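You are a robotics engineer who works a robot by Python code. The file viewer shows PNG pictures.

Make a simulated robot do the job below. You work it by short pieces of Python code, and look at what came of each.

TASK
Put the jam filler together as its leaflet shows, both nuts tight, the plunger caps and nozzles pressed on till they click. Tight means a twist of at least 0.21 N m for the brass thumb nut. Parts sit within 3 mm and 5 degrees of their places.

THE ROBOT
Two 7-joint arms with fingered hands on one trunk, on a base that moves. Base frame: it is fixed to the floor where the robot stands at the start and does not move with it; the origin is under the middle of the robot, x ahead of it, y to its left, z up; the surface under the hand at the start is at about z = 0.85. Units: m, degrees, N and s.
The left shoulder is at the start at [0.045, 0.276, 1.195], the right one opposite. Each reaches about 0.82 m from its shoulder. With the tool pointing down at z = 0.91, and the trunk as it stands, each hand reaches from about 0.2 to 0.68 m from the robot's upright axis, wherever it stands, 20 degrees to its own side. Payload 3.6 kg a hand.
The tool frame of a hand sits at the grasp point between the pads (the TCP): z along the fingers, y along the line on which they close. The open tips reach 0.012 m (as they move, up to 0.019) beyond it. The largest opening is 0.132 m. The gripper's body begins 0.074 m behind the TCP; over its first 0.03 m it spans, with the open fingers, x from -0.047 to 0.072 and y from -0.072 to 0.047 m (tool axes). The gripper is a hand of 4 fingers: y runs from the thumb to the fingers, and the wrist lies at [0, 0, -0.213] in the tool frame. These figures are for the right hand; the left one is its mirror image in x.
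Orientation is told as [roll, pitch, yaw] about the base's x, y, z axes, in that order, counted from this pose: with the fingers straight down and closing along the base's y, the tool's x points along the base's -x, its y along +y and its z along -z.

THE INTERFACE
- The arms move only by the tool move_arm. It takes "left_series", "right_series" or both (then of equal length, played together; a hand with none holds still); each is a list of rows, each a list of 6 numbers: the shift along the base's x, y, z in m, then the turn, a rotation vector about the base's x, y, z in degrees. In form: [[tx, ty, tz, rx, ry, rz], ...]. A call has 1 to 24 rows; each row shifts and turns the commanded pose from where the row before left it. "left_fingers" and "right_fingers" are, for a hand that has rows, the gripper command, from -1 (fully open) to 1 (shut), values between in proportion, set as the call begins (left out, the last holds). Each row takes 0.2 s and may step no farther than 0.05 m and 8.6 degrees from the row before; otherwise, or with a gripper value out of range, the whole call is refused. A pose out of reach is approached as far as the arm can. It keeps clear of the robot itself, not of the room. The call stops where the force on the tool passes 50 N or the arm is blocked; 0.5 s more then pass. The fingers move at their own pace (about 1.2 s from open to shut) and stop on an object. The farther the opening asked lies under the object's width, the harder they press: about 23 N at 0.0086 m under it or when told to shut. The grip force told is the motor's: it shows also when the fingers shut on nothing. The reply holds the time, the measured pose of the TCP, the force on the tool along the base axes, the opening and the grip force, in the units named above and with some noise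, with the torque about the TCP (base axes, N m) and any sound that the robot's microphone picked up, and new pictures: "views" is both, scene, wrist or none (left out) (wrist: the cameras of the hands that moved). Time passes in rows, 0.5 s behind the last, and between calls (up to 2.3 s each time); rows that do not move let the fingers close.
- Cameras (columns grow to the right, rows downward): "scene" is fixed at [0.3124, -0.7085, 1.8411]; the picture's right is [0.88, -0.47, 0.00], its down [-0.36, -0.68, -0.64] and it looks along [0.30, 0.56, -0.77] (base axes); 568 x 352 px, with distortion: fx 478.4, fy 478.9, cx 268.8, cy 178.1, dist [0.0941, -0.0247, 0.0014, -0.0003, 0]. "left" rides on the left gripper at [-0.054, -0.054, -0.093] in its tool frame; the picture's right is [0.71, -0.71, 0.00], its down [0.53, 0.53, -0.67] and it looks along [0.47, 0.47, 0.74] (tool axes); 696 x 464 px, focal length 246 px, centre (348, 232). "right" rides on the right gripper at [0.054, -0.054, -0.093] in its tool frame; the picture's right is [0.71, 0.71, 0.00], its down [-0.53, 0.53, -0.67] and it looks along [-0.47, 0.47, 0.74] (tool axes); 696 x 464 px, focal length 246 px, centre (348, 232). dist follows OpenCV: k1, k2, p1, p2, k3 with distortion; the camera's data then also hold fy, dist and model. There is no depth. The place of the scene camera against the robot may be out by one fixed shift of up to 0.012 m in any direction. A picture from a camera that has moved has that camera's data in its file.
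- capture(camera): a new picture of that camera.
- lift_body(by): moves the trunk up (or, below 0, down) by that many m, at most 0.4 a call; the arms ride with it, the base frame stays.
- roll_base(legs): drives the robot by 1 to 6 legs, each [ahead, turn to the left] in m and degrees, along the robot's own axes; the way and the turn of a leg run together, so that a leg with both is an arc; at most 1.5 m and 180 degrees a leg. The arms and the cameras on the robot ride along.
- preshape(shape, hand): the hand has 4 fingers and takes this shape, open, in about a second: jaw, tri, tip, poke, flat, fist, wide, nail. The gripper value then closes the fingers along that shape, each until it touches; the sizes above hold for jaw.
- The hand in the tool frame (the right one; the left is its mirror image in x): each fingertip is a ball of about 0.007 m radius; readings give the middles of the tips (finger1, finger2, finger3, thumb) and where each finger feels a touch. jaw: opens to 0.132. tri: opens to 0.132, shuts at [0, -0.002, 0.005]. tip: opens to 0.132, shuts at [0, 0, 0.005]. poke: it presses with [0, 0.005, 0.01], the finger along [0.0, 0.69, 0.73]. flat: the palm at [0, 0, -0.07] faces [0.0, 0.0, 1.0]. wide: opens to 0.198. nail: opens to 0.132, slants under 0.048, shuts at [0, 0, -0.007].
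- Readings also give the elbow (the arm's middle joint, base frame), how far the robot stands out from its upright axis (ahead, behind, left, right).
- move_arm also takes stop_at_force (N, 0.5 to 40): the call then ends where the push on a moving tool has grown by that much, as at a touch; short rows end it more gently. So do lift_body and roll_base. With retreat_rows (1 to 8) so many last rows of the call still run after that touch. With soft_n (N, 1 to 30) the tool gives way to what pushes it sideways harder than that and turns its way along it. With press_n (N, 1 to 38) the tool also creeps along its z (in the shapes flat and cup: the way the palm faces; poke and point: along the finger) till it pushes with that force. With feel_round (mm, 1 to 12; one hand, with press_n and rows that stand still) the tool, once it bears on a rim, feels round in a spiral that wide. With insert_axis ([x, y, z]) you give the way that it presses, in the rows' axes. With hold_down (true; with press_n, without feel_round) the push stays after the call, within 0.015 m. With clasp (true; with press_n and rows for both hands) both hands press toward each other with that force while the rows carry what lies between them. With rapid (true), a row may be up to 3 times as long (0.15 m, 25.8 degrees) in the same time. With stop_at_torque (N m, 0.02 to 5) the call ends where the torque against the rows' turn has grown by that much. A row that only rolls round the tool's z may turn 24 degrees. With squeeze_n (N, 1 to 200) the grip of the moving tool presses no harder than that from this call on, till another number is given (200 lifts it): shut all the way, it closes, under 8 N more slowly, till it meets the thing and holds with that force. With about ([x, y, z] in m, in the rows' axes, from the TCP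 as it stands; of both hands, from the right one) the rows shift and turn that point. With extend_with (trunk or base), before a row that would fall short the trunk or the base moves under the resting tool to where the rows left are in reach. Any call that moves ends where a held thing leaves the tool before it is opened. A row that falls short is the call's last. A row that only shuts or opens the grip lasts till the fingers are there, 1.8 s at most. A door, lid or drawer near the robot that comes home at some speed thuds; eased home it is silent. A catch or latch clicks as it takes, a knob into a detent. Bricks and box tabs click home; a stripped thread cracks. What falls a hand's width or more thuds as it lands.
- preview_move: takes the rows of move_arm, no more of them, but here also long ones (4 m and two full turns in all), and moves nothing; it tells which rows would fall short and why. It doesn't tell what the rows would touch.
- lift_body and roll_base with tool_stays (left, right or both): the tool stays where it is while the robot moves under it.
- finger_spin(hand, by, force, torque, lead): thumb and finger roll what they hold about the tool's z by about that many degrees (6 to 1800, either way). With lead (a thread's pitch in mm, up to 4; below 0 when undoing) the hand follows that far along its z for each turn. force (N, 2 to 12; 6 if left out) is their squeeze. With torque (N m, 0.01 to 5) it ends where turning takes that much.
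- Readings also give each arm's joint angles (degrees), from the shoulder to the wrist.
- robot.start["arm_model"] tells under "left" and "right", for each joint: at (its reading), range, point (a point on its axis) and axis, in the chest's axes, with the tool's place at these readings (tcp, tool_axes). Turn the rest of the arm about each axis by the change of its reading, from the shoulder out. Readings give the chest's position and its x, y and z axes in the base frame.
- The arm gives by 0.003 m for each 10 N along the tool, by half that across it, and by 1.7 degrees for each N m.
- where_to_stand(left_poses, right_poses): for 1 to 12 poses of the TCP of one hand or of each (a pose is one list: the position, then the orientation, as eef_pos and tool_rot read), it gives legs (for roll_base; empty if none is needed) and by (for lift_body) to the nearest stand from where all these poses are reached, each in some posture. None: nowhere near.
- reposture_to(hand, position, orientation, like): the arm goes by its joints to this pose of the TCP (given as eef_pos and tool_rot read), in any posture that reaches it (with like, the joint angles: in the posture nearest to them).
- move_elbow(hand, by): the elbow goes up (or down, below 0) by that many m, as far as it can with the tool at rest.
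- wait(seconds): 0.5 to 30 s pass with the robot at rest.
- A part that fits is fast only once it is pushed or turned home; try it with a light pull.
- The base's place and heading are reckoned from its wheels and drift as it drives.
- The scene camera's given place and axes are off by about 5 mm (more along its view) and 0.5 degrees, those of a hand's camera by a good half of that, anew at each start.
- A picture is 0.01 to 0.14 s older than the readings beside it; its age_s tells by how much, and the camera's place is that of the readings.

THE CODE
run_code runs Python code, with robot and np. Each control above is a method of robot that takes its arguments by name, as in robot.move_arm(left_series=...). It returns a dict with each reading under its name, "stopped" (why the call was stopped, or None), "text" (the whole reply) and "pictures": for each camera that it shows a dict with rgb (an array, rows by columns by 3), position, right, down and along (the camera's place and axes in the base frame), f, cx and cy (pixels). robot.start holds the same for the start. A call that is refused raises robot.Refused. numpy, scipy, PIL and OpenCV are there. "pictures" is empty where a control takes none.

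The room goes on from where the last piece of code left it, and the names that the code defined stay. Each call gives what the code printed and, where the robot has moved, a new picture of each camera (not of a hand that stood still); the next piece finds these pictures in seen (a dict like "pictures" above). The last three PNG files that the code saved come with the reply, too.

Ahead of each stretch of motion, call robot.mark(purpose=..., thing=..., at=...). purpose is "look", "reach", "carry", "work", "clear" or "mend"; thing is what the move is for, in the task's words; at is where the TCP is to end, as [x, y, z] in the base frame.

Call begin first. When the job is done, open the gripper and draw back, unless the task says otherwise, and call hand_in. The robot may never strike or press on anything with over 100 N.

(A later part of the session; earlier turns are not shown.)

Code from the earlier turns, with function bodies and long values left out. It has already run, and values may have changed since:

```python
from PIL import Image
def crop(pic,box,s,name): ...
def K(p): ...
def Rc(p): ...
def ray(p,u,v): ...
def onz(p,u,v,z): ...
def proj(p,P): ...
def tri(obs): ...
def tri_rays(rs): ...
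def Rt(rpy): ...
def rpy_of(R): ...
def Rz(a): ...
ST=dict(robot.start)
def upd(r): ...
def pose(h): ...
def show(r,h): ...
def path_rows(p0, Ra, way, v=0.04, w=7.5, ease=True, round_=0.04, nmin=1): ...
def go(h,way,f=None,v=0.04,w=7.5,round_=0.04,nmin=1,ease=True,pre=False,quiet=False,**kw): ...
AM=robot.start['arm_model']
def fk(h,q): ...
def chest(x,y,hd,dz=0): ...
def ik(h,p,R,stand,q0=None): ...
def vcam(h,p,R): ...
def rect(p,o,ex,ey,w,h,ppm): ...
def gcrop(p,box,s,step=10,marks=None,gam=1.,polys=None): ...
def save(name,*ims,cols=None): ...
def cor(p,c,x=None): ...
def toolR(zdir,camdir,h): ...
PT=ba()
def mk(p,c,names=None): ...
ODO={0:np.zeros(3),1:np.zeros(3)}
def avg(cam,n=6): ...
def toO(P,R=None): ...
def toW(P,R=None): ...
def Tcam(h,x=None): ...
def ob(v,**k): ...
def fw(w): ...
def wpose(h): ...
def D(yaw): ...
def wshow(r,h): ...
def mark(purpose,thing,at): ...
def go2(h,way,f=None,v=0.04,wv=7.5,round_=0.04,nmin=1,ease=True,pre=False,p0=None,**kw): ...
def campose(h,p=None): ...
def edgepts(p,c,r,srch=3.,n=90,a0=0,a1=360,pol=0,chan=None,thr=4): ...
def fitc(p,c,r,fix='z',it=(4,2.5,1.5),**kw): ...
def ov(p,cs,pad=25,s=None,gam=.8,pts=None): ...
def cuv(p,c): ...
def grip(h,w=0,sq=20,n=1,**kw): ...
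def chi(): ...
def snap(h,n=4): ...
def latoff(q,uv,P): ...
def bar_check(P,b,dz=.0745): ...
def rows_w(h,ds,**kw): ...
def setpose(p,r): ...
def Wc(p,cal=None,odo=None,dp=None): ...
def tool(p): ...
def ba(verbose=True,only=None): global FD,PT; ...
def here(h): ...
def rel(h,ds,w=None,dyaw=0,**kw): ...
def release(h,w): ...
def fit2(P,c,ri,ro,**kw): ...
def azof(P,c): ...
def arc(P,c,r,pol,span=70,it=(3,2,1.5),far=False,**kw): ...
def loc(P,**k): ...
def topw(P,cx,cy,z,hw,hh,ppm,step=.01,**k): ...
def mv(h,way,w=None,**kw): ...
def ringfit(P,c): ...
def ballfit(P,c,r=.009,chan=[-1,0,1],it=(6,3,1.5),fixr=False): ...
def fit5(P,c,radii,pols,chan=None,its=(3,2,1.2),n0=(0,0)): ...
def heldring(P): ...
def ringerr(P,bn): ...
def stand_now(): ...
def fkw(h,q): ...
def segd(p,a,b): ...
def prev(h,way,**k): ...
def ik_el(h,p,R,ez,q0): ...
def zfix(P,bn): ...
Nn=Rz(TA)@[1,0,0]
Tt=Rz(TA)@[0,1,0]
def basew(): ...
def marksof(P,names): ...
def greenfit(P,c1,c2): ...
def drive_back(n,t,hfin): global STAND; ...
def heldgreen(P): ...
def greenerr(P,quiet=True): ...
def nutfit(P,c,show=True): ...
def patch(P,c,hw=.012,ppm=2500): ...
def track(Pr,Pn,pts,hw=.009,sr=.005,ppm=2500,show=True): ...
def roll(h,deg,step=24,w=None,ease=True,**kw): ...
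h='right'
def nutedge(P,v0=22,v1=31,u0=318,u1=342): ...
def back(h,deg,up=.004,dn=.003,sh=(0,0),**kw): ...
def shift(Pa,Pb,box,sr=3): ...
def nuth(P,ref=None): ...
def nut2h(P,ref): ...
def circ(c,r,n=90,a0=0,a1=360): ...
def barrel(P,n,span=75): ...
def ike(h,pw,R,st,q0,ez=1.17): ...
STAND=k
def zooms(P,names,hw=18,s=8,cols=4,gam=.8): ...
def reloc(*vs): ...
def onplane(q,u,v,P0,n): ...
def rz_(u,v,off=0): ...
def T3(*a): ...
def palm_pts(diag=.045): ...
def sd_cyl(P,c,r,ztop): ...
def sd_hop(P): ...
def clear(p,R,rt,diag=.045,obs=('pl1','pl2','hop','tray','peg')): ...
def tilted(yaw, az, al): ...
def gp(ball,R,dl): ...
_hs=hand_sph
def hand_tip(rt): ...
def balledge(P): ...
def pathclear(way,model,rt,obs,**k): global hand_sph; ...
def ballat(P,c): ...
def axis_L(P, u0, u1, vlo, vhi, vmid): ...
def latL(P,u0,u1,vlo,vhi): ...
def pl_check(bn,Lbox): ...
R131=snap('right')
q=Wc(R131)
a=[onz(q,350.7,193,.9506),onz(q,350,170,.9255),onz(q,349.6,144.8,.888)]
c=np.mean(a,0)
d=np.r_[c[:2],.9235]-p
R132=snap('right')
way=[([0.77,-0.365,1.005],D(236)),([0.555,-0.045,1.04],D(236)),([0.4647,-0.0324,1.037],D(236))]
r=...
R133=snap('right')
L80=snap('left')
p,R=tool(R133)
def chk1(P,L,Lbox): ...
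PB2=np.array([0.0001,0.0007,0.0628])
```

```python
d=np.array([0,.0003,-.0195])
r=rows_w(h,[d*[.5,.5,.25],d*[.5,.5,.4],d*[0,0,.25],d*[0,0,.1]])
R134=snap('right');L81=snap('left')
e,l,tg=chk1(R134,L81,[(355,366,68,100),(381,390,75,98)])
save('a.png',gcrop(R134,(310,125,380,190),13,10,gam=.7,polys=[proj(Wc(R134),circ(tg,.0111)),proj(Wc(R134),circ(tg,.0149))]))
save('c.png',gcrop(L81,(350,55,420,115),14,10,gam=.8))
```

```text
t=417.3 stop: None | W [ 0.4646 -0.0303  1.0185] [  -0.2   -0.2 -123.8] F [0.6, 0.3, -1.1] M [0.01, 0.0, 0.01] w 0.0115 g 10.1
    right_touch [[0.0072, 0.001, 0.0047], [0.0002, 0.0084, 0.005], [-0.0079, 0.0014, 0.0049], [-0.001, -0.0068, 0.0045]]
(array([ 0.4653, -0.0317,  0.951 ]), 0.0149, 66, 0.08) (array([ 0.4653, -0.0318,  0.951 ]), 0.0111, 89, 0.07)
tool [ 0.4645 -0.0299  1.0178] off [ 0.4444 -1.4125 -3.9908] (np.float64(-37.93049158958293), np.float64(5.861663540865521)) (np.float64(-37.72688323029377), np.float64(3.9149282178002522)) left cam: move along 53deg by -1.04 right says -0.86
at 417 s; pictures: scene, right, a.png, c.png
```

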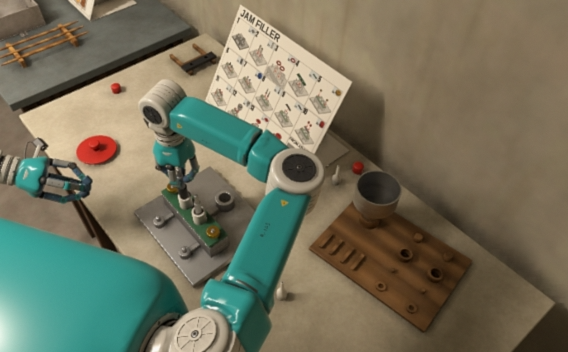

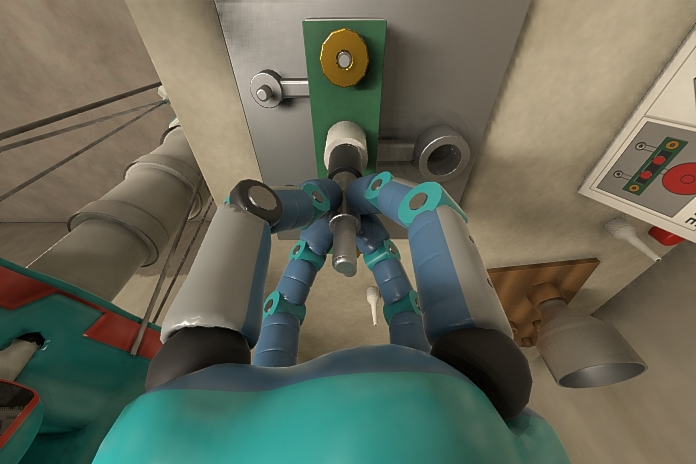

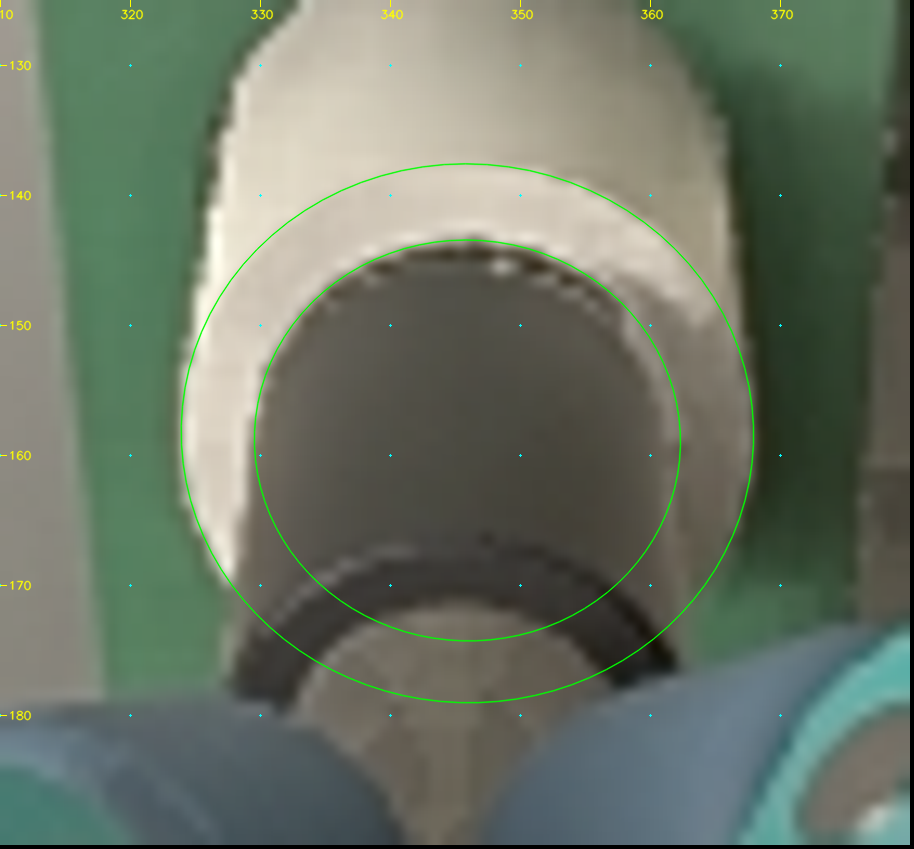

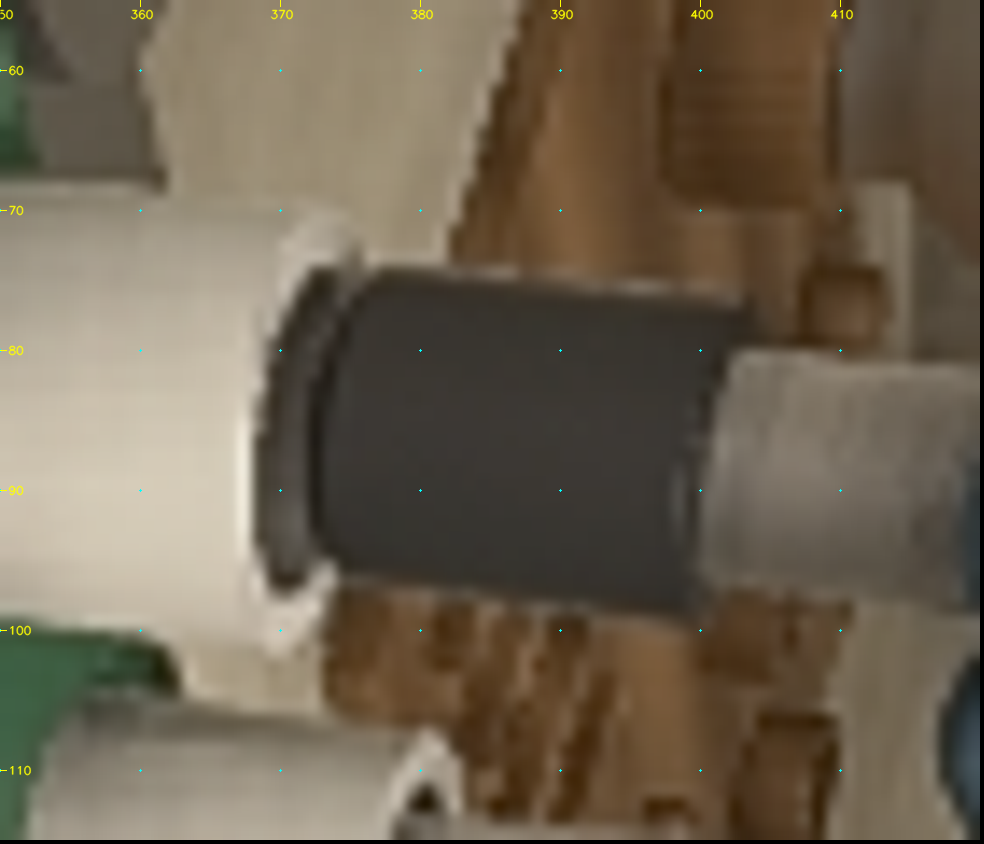

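```python
r=rows_w(h,[[.0004,-.0012,-.001],[0,0,-.0015],[0,0,-.002],[0,0,-.003]]+[[0,0,-.005]]*8,stop_at_force=4)
R135=snap('right');L82=snap('left');p,R=tool(R135);print(p)
save('a.png',gcrop(R135,(300,125,390,340),5,10,gam=.7))
save('c.png',gcrop(L82,(350,50,460,140),9,10,gam=.8))
```

```text
t=420.3 stop: stopped in row 12 (right hand): the force on the tool changed by as much as was asked; the commanded pose now lies on the row's line, as far along as the tool got | W [ 0.4653 -0.0339  0.9771] [  -0.2   -0.1 -123.8] F [-0.3, 0.7, 0.8] M [0.0, 0.04, -0.01] w 0.0121 g 10.1
   > stopped in row 12 (right hand): the force on the tool changed by as much as was asked; the commanded pose now lies on the row's line, as far along as the tool got
    right_touch [[0.0071, 0.0008, 0.0059], [0.0002, 0.0081, 0.0053], [-0.0086, 0.0013, 0.0046], [-0.0006, -0.0073, 0.0039]]
[ 0.4652 -0.0334  0.9773]
at 420 s; pictures: scene, right, a.png, c.png
```

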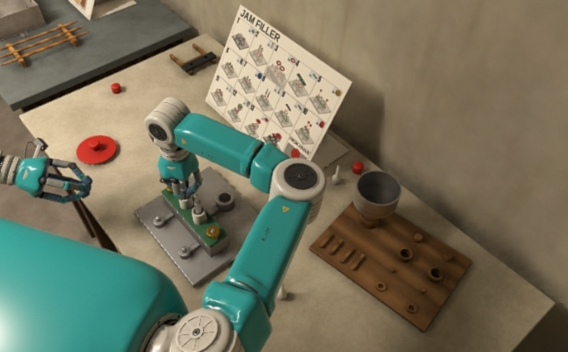

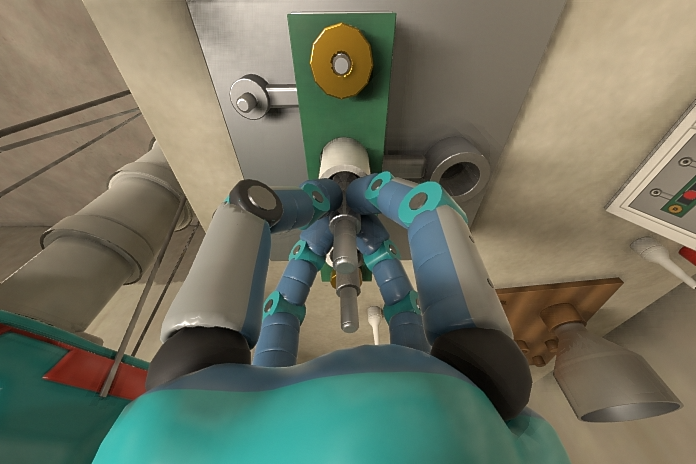

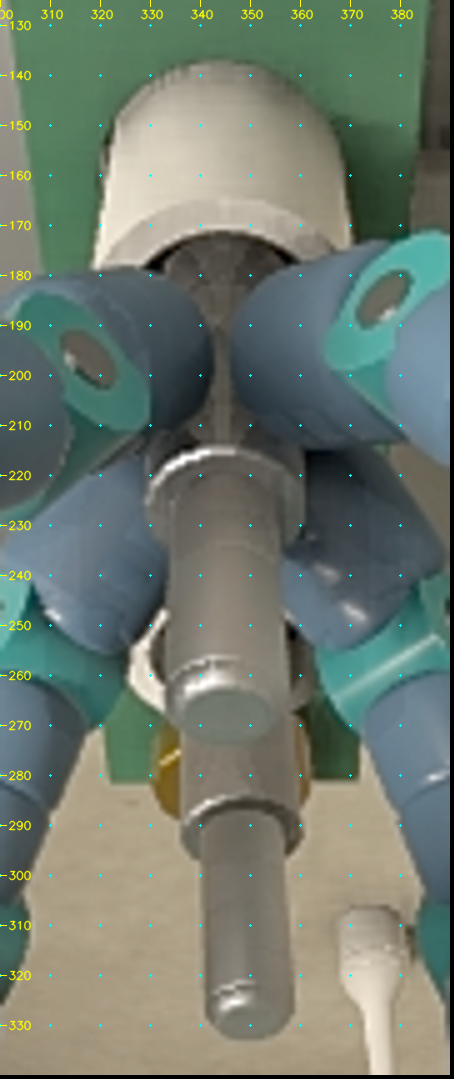

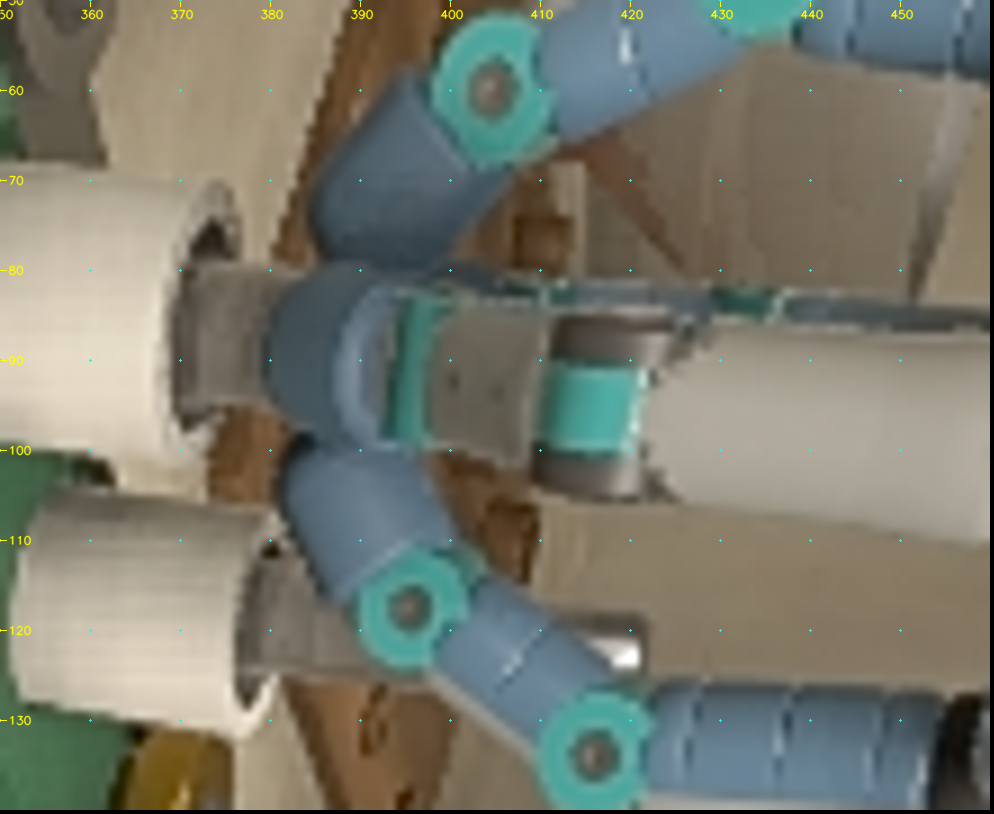

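```python
mark('clear','second plunger',[0.4647,-0.0326,1.045])
r=release(h,0.028)
r=rows_w(h,[[0,0,.01],[0,0,.025],[0,0,.025],[0,0,.008]])
R136=snap('right',6);L83=snap('left',6);p,R=tool(R136);print(p)
save('a.png',gcrop(R136,(300,110,390,270),6.5,10,gam=.7))
save('c.png',gcrop(L83,(350,50,460,140),9,10,gam=.8))
S1=avg('scene',8);save('b.png',gcrop(S1,(60,30,260,180),5,10,marks=marksof(S1,['y1','y2','cap2','knob'])))
print(ST['right_joint angles'],ST['right_elbow'],basew())
```

```text
t=421.6 stop: None | W [ 0.4654 -0.0338  0.9769] [  -0.2   -0.2 -123.8] F [0.0, -0.5, -0.4] M [-0.05, -0.01, -0.02] w 0.0281 g 0.1
t=422.9 stop: None | W [ 0.4652 -0.0332  1.0435] [  -0.2   -0.2 -123.8] F [0.8, 0.1, -0.3] M [-0.01, 0.01, -0.01] w 0.0285 g 0.0
[ 0.4653 -0.0328  1.0433]
[90.1, 27.6, -63.5, 90.7, -87.7, 99.3, -22.1] [0.6127, -0.2739, 1.2116] (array([ 0.133 , -0.3059,  0.    ]), np.float64(42.7562398407007))
at 423 s; pictures: scene, right, a.png, c.png, b.png
```

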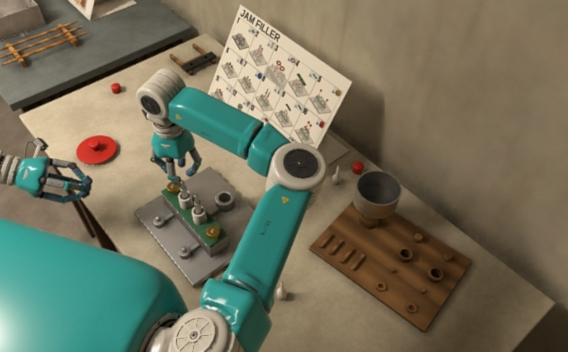

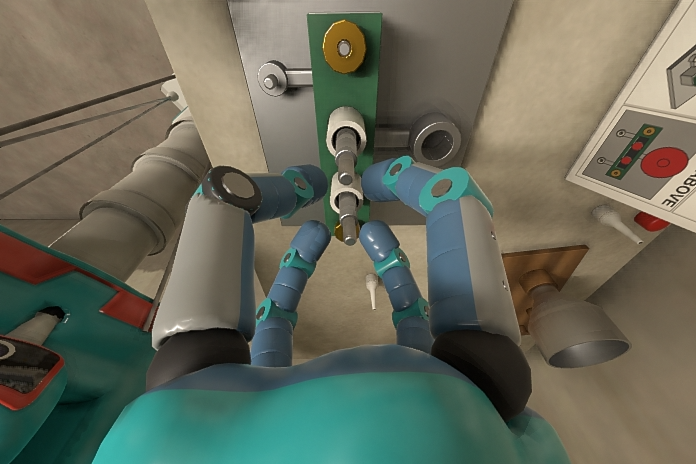

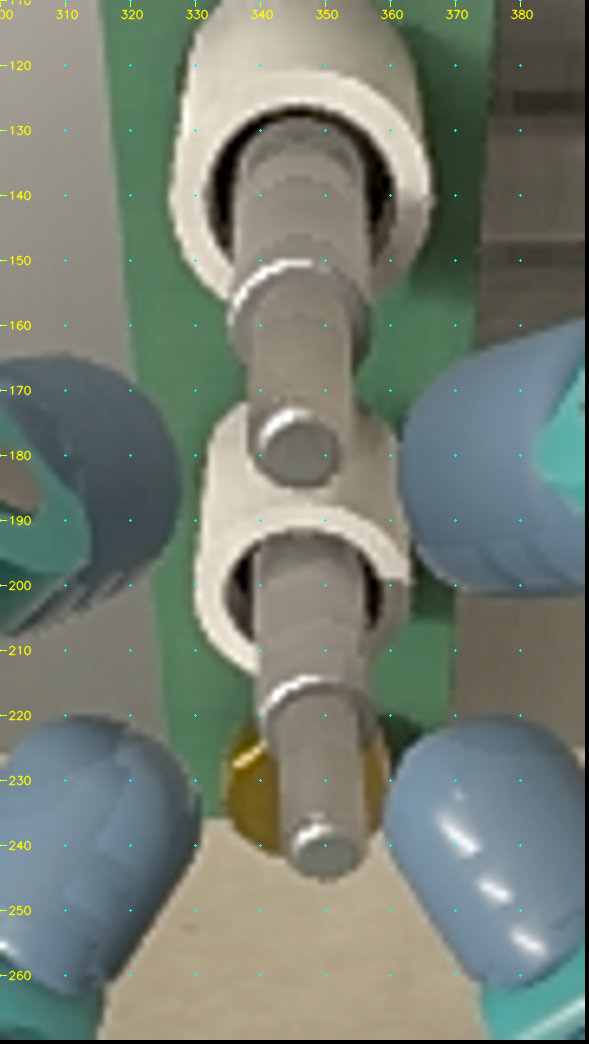

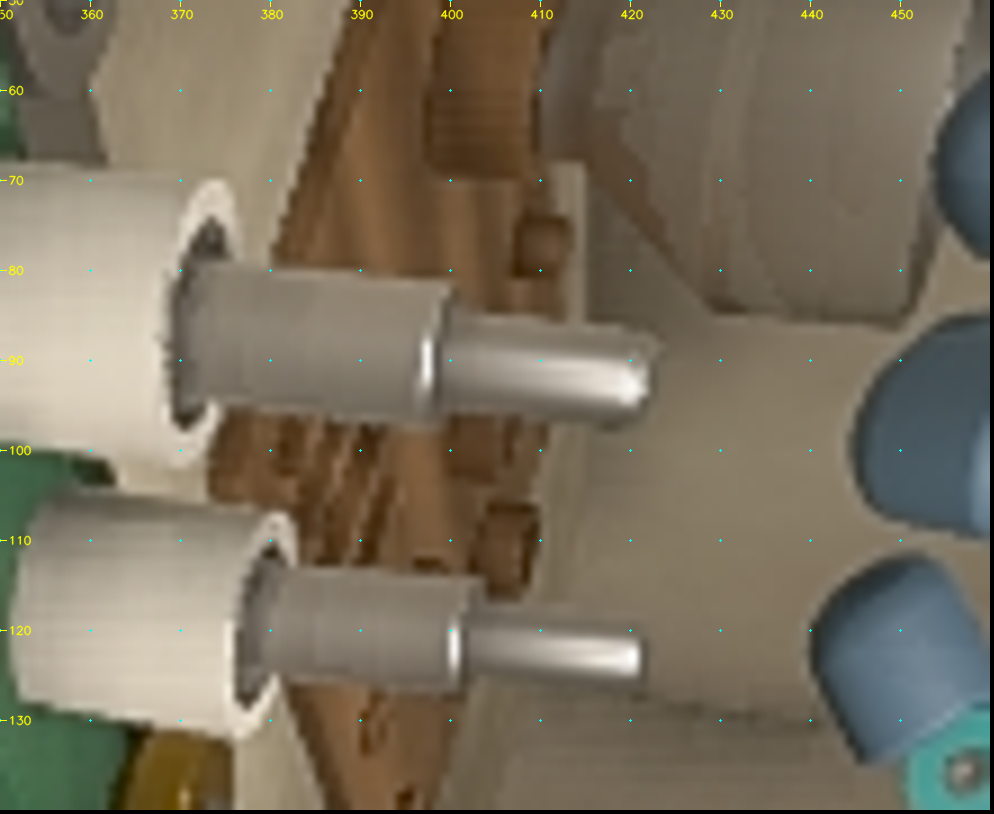

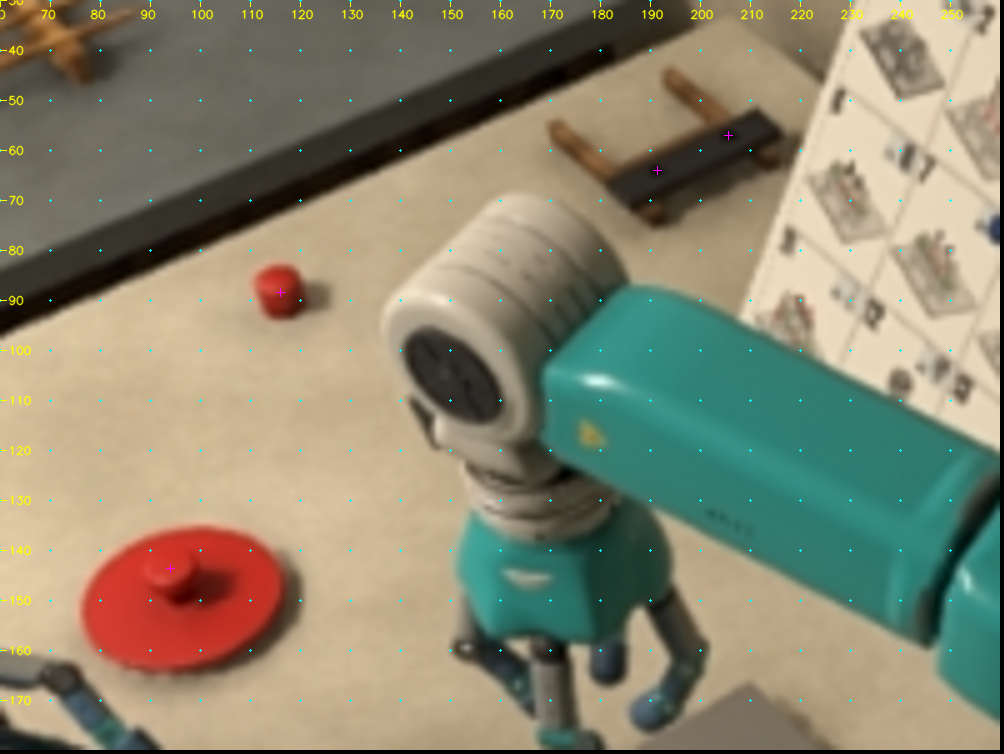

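```python
Image.fromarray(R136['rgb']).save('a.png');Image.fromarray(S1['rgb']).resize((1136,704),Image.BICUBIC).save('b.png');Image.fromarray(L83['rgb']).save('c.png')
```

```text
at 423 s; pictures: a.png, b.png, c.png
```

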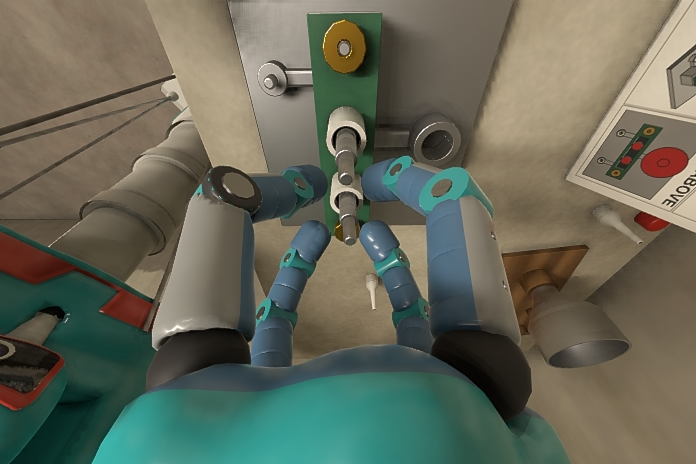

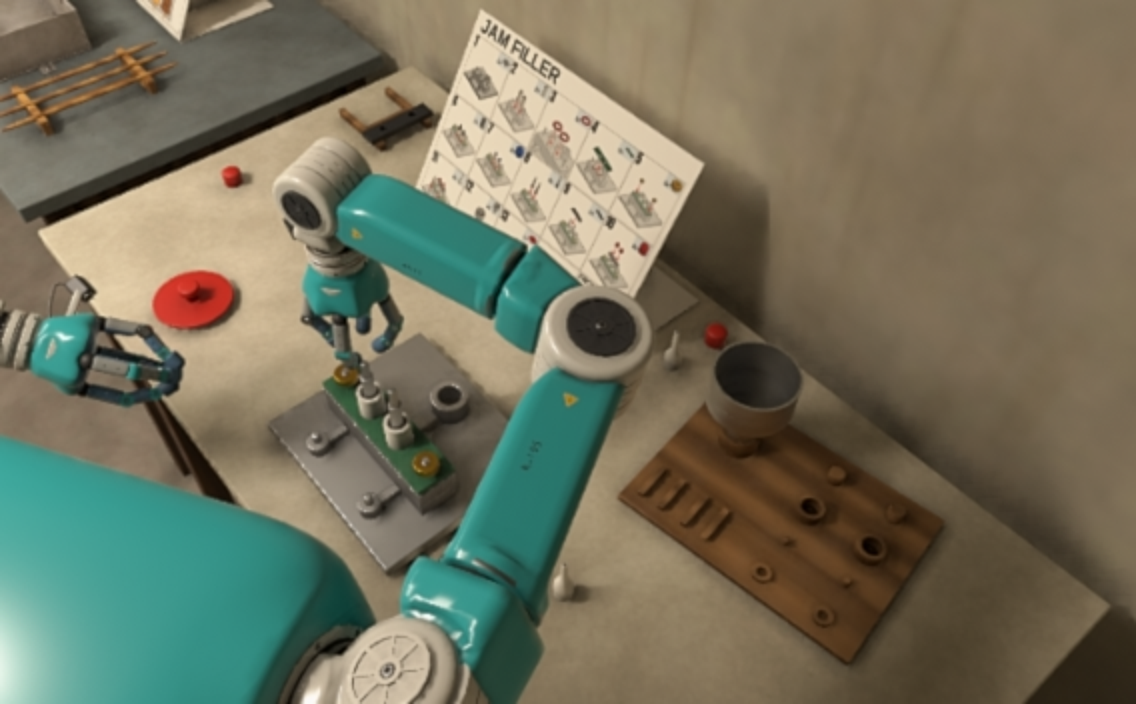

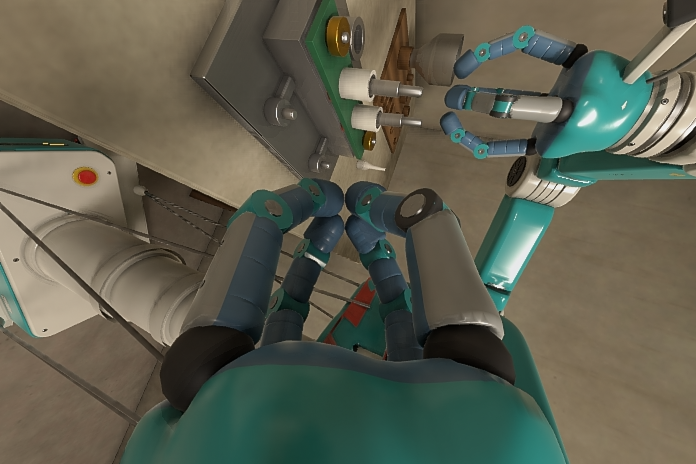

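```python
a=gcrop(R136,(320,100,380,260),6,10,gam=.8);b=gcrop(L83,(335,60,435,140),8,10,gam=.8)
save('a.png',a,b)
print(R136.get('dp'),L83.get('dp'),tool(R136)[0],Wc(R136)['position'],Wc(L83)['position'])
print(T3((R136,345.8,179.7),(L83,422,91.5)));print(T3((R136,349.8,241.3),(L83,421,122.5)))
for uv in[(345.8,179.7),(349.8,241.3)]: print(onz(Wc(R136),*uv,1.005))
```

```text
None None [ 0.4653 -0.0328  1.0433] [0.453  0.0395 1.1335] [0.2341 0.1471 1.0557]
(array([ 0.4662, -0.0339,  1.004 ]), [[0.2, -0.2], [0.0, 0.2]])
(array([ 0.4785, -0.0842,  1.0034]), [[-0.1, 0.1], [-0.0, -0.1]])
[ 0.466  -0.0335  1.005 ]
[ 0.4782 -0.0826  1.005 ]
at 423 s; pictures: a.png
```

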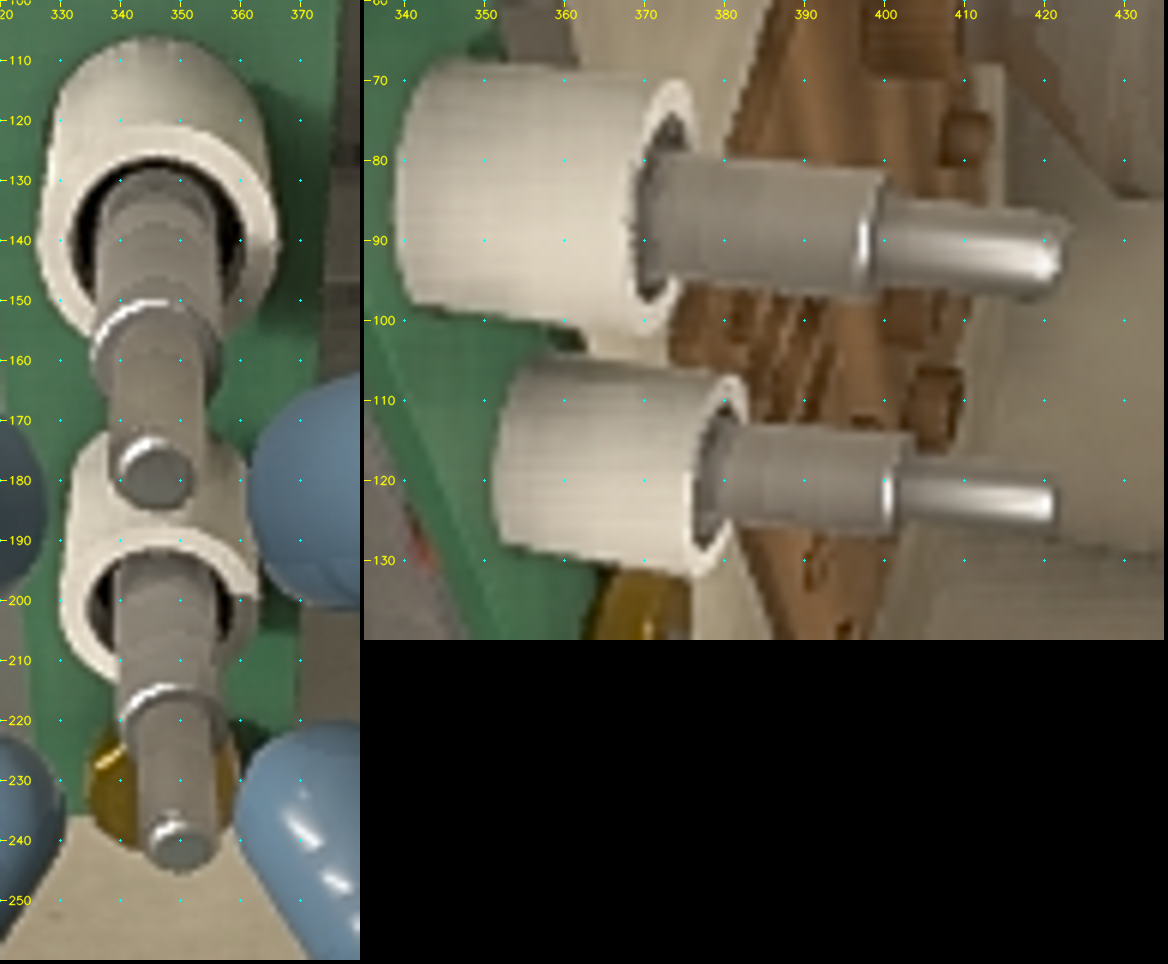

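```python
TIP1=np.array([.4662,-.0339,1.004]);TIP2=np.array([.4785,-.0842,1.0034])
h='right'
YK=np.array([.7232,.508,.875])
print(ST['stands out'] if 'stands out' in ST else [k for k in ST])
mark('reach','black yoke',YK+[0,0,.06])
r=upd(robot.roll_base(legs=[[-0.02,57.5]]));print(r['stopped'],r['robot x, y, heading'])
b,hd=basew();print(b,hd,b@Nn,b@Tt);wshow(r,h)
```

```text
[0.493, 0.261, 0.641, 0.365]
None [0.1846, -0.3126, 104.6]
[ 0.1724 -0.3138  0.    ] 102.9562398407007 0.10855019218317098 -0.34116021312559996
t=426.2 stop: None | W [0.1    0.1091 1.0433] [ -0.2  -0.1 -63.7] F [-0.5, 0.0, 1.0] M [0.03, 0.0, -0.01] w 0.0285 g 0.0
at 426 s; pictures: scene, right, left
```

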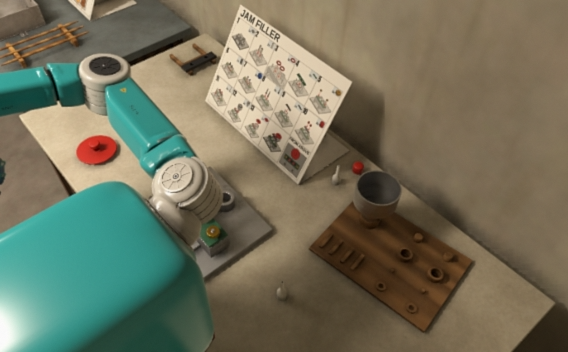

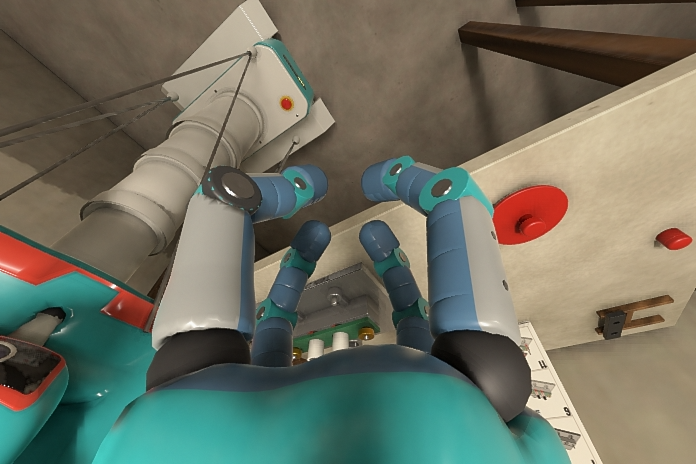

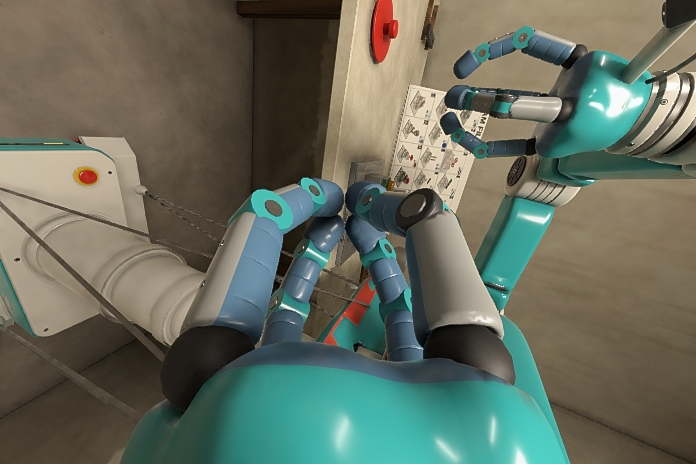

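```python
r=upd(robot.roll_base(legs=[[0.31,-1.0]]));print(r['stopped'],r['robot x, y, heading'])
k=max(ODO)+1;ODO[k]=ODO[STAND].copy();STAND=k
b,hd=basew();print(b,hd,b@Nn,b@Tt);wshow(r,h)
R137=snap('right');L84=snap('left')
print(ST['right_joints'] if 'right_joints' in ST else [k for k in ST])
for P in (R137,L84):
    print(np.round(marksof(P,['knob','cap2','y1','y2','tabA','lBL']),1).tolist())
save('a.png',*zooms(R137,['knob','cap2','y1','y2']),*zooms(L84,['knob','cap2','y1','y2']),cols=4)
```

```text
None [0.1079, -0.0073, 103.6]
[ 0.1045 -0.0064  0.    ] 101.9562398407007 0.10131507046654147 -0.026456172773802845
t=428.9 stop: None | W [0.04   0.4184 1.0439] [ -0.1  -0.1 -64.9] F [0.4, 0.7, 0.7] M [-0.01, 0.0, 0.03] w 0.0285 g 0.1
['stopped', 'text', 'clock', 'left_eef_pos', 'left_tool_rot', 'left_ft_force', 'left_moment', 'left_gripper_width', 'left_grip_force', 'left_shape', 'left_fingertips', 'left_joint angles', 'left_elbow', 'right_eef_pos', 'right_tool_rot', 'right_ft_force', 'right_moment', 'right_gripper_width', 'right_grip_force', 'right_shape', 'right_fingertips', 'right_joint angles', 'right_elbow', 'trunk travel left (down, up)', 'robot x, y, heading', 'stands out', 'chest position', 'chest axes', 'pictures', 'arm_model', "left joints allow a turn about the tool's z of", "right joints allow a turn about the tool's z of", 'left_mean force', 'right_mean force', 'right_touch', 'stopped in row 5 (right hand)', 'stopped in row 13 (right hand)', 'stopped in row 12 (right hand)', 'stopped in row 11 (right hand)', 'right hand out of reach, approached as far as the arm can', 'stopped in row 8 (right hand)', 'stopped in row 10 (right hand)', 'stopped in row 4 (right hand)', 'fingers rolled', 'strokes', 'stopped in row 7 (right hand)']
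[[339.0, 299.1], [464.0, 301.0], [464.9, 355.5], [470.2, 362.6], [472.7, 176.9], [400.7, 353.4]]
[[365.3, 193.6], [391.1, 114.0], [406.5, 141.5], [409.3, 141.8], [356.3, 37.8], [388.5, 183.6]]
at 429 s; pictures: scene, right, left, a.png
```

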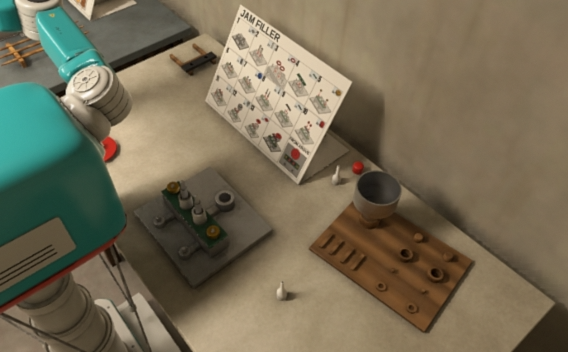

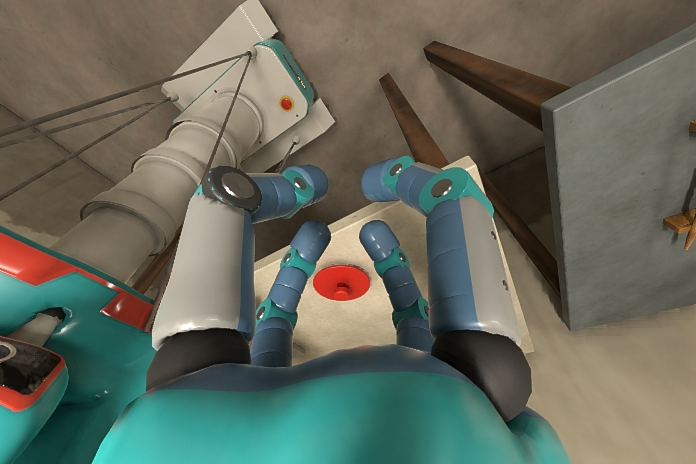

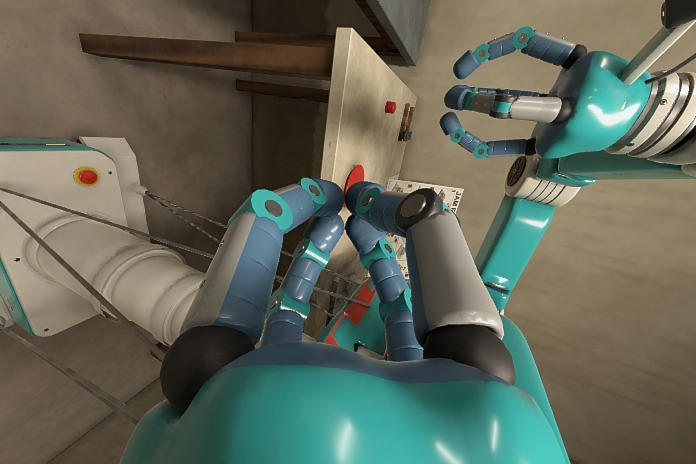

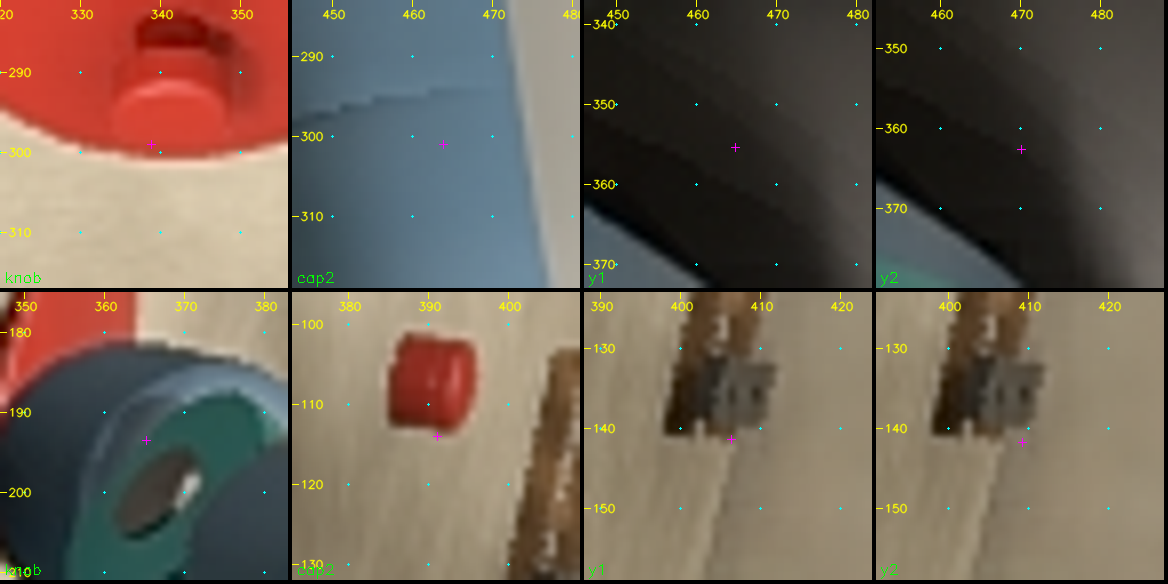

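```python
for k in list(ST):
    if k.startswith('stopped in') : ST.pop(k)
print(marksof(R137,['tabA']),marksof(L84,['tabA']))
reloc((R137,dict(knob=(341.3,295.6),tabA=(468.5,156.5))),(L84,dict(cap2=(390.5,107.2),y1=(406.4,135.6),y2=(409.3,135.8))))
b,hd=basew();print(b,hd,b@Nn,b@Tt,ST['right_joint angles'])
st=(b[0],b[1],hd,.003)
for yaw in(327.3,237.3,57.3):
    print(yaw,ike('right',YK+[0,0,.002],D(yaw),st,ST['right_joint angles']))
save('a.png',*zooms(R137,['knob','tabA']),*zooms(L84,['tabA','cap2']),cols=4)
```

```text
[[472.7052 176.8676]] [[356.3145  37.8004]]
odo [-0.0031  0.004  -0.0287] -> [ 0.004   0.0151 -0.0702] -4.024651396098228
[ 0.2 -0.8 -0.1] {'knob': [-4.8, -2.6], 'tabA': [0.5, 1.1]}
[-0.2  0.8 -0.1] {'cap2': [-0.7, 0.5], 'y1': [0.4, -0.9], 'y2': [0.5, -1.1]}
[0.1111 0.0002 0.    ] 99.57534860390177 0.1090281346552582 -0.02122454965578142 [90.1, 27.4, -63.6, 90.6, -87.8, 99.2, -22.0]
327.3 (array([  42.,   85.,  -58.,   59.,  -80.,   73., -156.]), np.float64(0.0), array([0.65, 0.24, 1.17]))
237.3 (array([ 42.,  85., -58.,  59., -80.,  73., -66.]), np.float64(0.0), array([0.65, 0.24, 1.17]))
57.3 (array([  94.,   93., -144.,   95., -125.,   24., -169.]), np.float64(96.8), array([0.64, 0.24, 1.27]))
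at 429 s; pictures: a.png
```

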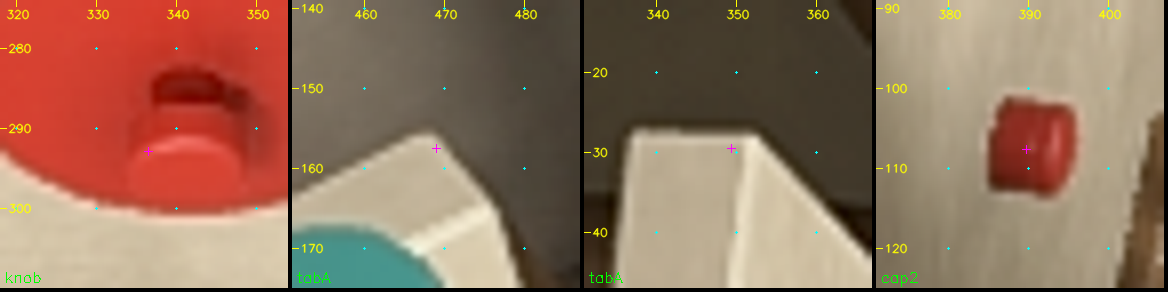

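```python
reloc((R137,dict(knob=(341.3,295.6),tabA=(476,165))),(L84,dict(tabA=(352,28),cap2=(390.5,107.2),y1=(406.4,135.6),y2=(409.3,135.8))))
b,hd=basew();print(b,hd,b@Nn,b@Tt,ST['right_joint angles'])
st=(b[0],b[1],hd,.003)
p,R=toW(*here(h));print(p,rpy_of(R))
q=ST['right_joint angles']
for yaw in(327.3,237.3):
    q=ST['right_joint angles']
    for s in np.linspace(0,1,6):
        pp=p+(YK+[0,0,.06]-p)*s;y=293+(yaw-293)*s
        q,e,el=ike('right',pp,D(y),st,q);print(np.round(pp,3),round(y),q,e,el)
print(AM['right']['range'])
```

```text
odo [ 0.004   0.0151 -0.0702] -> [ 0.0004  0.0041 -0.0533] -3.051769253614214
[-0.5 -0.1 -0.4] {'knob': [-0.2, -0.3], 'tabA': [0.1, -0.0]}
[0.5 0.1 1.6] {'tabA': [0.4, 0.1], 'cap2': [-0.1, 0.3], 'y1': [0.3, -0.2], 'y2': [0.4, -0.1]}
[ 0.1077 -0.0089  0.    ] 100.54823074638578 0.10397472985208915 -0.029554616578844763 [90.1, 27.4, -63.6, 90.6, -87.8, 99.2, -22.0]
[0.0537 0.4174 1.0437] [ -0.117   -0.1041 -66.3226]
[0.054 0.417 1.044] 293 [ 83.  23. -54.  91. -96. 108. -21.] 0.0 [0.33 0.4  1.17]
[0.188 0.436 1.022] 300 [ 75.  47. -55. 109. -91. 103. -34.] 0.0 [0.47 0.39 1.17]
[0.322 0.454 1.   ] 307 [ 62.  68. -49. 115. -90.  99. -58.] 0.0 [0.58 0.32 1.17]
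[0.455 0.472 0.978] 314 [ 42.  82. -35. 108. -91.  94. -88.] 0.0 [0.64 0.25 1.17]
[0.589 0.49  0.957] 320 [  27.   86.  -25.   91.  -92.   90. -120.] 0.0 [0.66 0.21 1.17]
[0.723 0.508 0.935] 327 [  35.   85.  -37.   59.  -89.   85. -156.] 0.0 [0.65 0.23 1.17]
[0.054 0.417 1.044] 293 [ 83.  23. -54.  91. -96. 108. -21.] 0.0 [0.33 0.4  1.17]
[0.188 0.436 1.022] 282 [ 75.  47. -55. 109. -91. 103. -16.] 0.0 [0.47 0.39 1.17]
[0.322 0.454 1.   ] 271 [ 62.  68. -49. 115. -90.  99. -22.] 0.0 [0.58 0.32 1.17]
[0.455 0.472 0.978] 260 [ 42.  82. -35. 108. -91.  94. -34.] 0.0 [0.64 0.25 1.17]
[0.589 0.49  0.957] 248 [ 27.  86. -25.  91. -92.  90. -48.] 0.0 [0.66 0.21 1.17]
[0.723 0.508 0.935] 237 [ 35.  85. -37.  59. -89.  85. -66.] 0.0 [0.65 0.23 1.17]
[[-66.0, 170.0], [-23.0, 147.0], [-147.0, 147.0], [2.0, 144.0], [-164.0, 164.0], [-115.0, 115.0], [-172.0, 172.0]]
at 429 s; pictures: none, as the robot has not moved
```

```python
way=[(YK+[-.04,-.005,.075],D(324)),(YK+[0,0,.045],D(327.3))]
if mv(h,way,pre=True):
    mark('reach','black yoke',YK)
    r=mv(h,way,w=.064)
    R138=snap('right');print(ST['right_joint angles'],ST['right_elbow'])
    Image.fromarray(R138['rgb']).save('a.png')
    save('b.png',gcrop(R138,(290,80,400,290),5,10,marks=marksof(R138,['y1','y2']),gam=.6))
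```

```text
19 rows; every row is in reach
t=433.2 stop: None | W [0.722  0.5103 0.9175] [  0.1   0.3 -33. ] F [0.2, -0.2, 0.1] M [0.02, -0.04, 0.0] w 0.0644 g 0.1
[46.1, 87.7, -59.3, 57.7, -78.0, 77.4, -156.6] [0.6347, 0.2648, 1.1857]
at 433 s; pictures: scene, right, a.png, b.png
```

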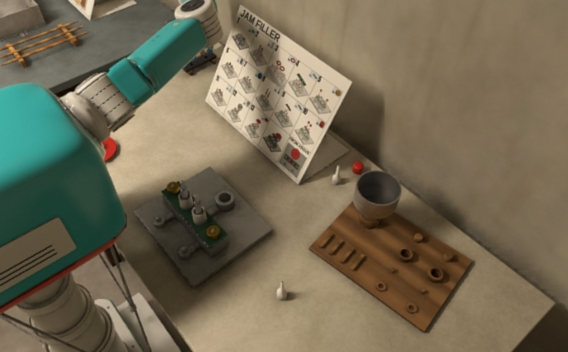

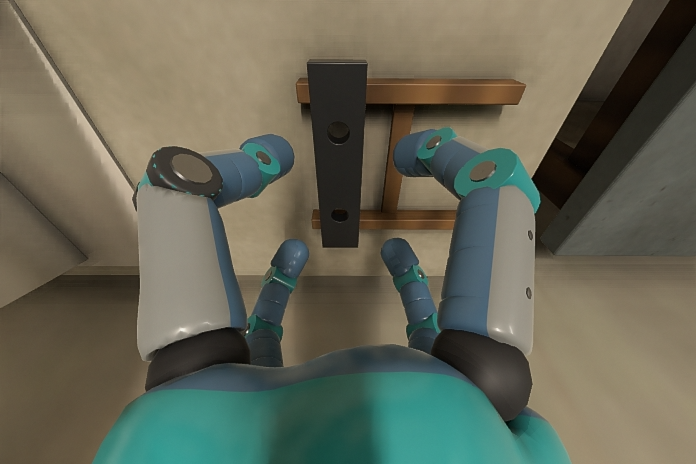

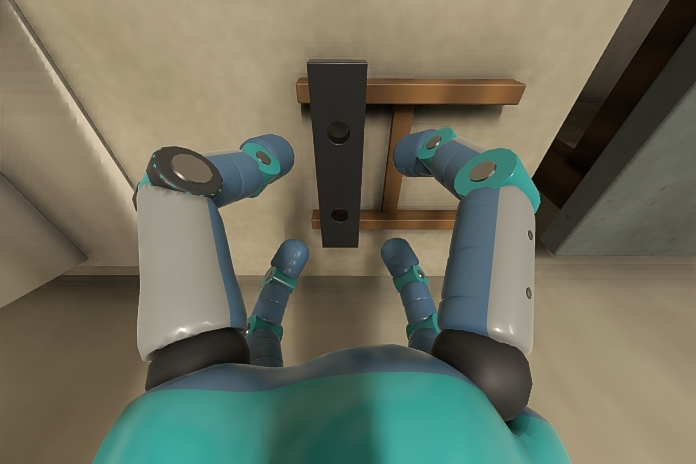

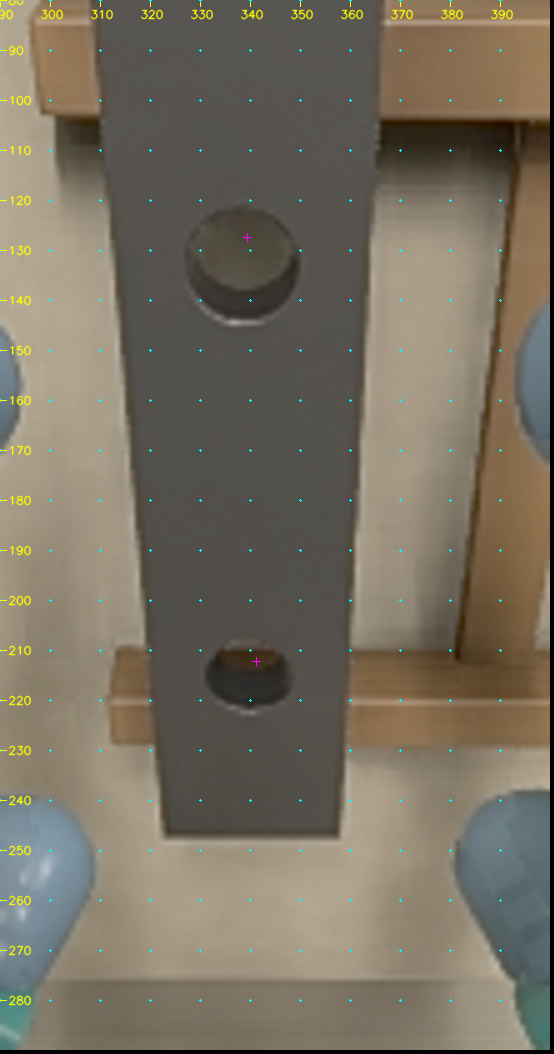

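```python
q=Wc(R138)
save('a.png',gcrop(R138,(290,50,430,150),8,10,gam=.6),)
c1=fitc(R138,onz(q,338.4,132.5,.8747),.0057,it=(2,1.5,1.5));c2=fitc(R138,onz(q,339.6,215.3,.8747),.0057,it=(2,1.5,1.5));print(c1,c2,np.linalg.norm(c1[0]-c2[0]))
cs=[onz(q,*uv,.8747) for uv in[(307.3,63),(367.3,64),(357.8,247.3),(322.8,247.3)]];print(np.array(cs))
cc=np.mean(cs,0);d=(cs[2]+cs[3]-cs[0]-cs[1])/2;print(cc,np.linalg.norm(d),np.degrees(np.arctan2(d[1],d[0])),np.linalg.norm(cs[0]-cs[1]),np.linalg.norm(cs[2]-cs[3]))
print(tool(R138)[0],rpy_of(tool(R138)[1]))
ax=d/np.linalg.norm(d);lt=np.array([-ax[1],ax[0],0])
for uv in[(393,104),(382,211),(414,104),(397,211)]:
    for z in(.851,.857,.864):
        p=onz(q,*uv,z)-cc;print(uv,z,round(p@ax,4),round(p@lt,4))
```

```text
(array([0.6989, 0.502 , 0.8747]), np.float64(0.005992191264680342), 82, 0.06) (array([0.7533, 0.5129, 0.8747]), np.float64(0.005661934001938853), 90, 0.2) 0.055487885580810914
[[0.6714 0.4827 0.8747]
 [0.6662 0.5091 0.8747]
 [0.781  0.5322 0.8747]
 [0.7863 0.506  0.8747]]
[0.7262 0.5075 0.8747] 0.1172029459996801 11.43116130316595 0.02692951323883968 0.026802209661731982
[0.7228 0.5099 0.9172] [  0.0489   0.2899 -32.8995]
(393, 104) 0.851 -0.0361 0.0314
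(393, 104) 0.857 -0.0376 0.0304
(393, 104) 0.864 -0.0394 0.0291
(382, 211) 0.851 0.0417 0.0329
(382, 211) 0.857 0.0371 0.0318
(382, 211) 0.864 0.0319 0.0305
(414, 104) 0.851 -0.0362 0.0437
(414, 104) 0.857 -0.0377 0.0422
(414, 104) 0.864 -0.0395 0.0404
(397, 211) 0.851 0.0416 0.0448
(397, 211) 0.857 0.0371 0.0433
(397, 211) 0.864 0.0319 0.0414
at 433 s; pictures: a.png
```

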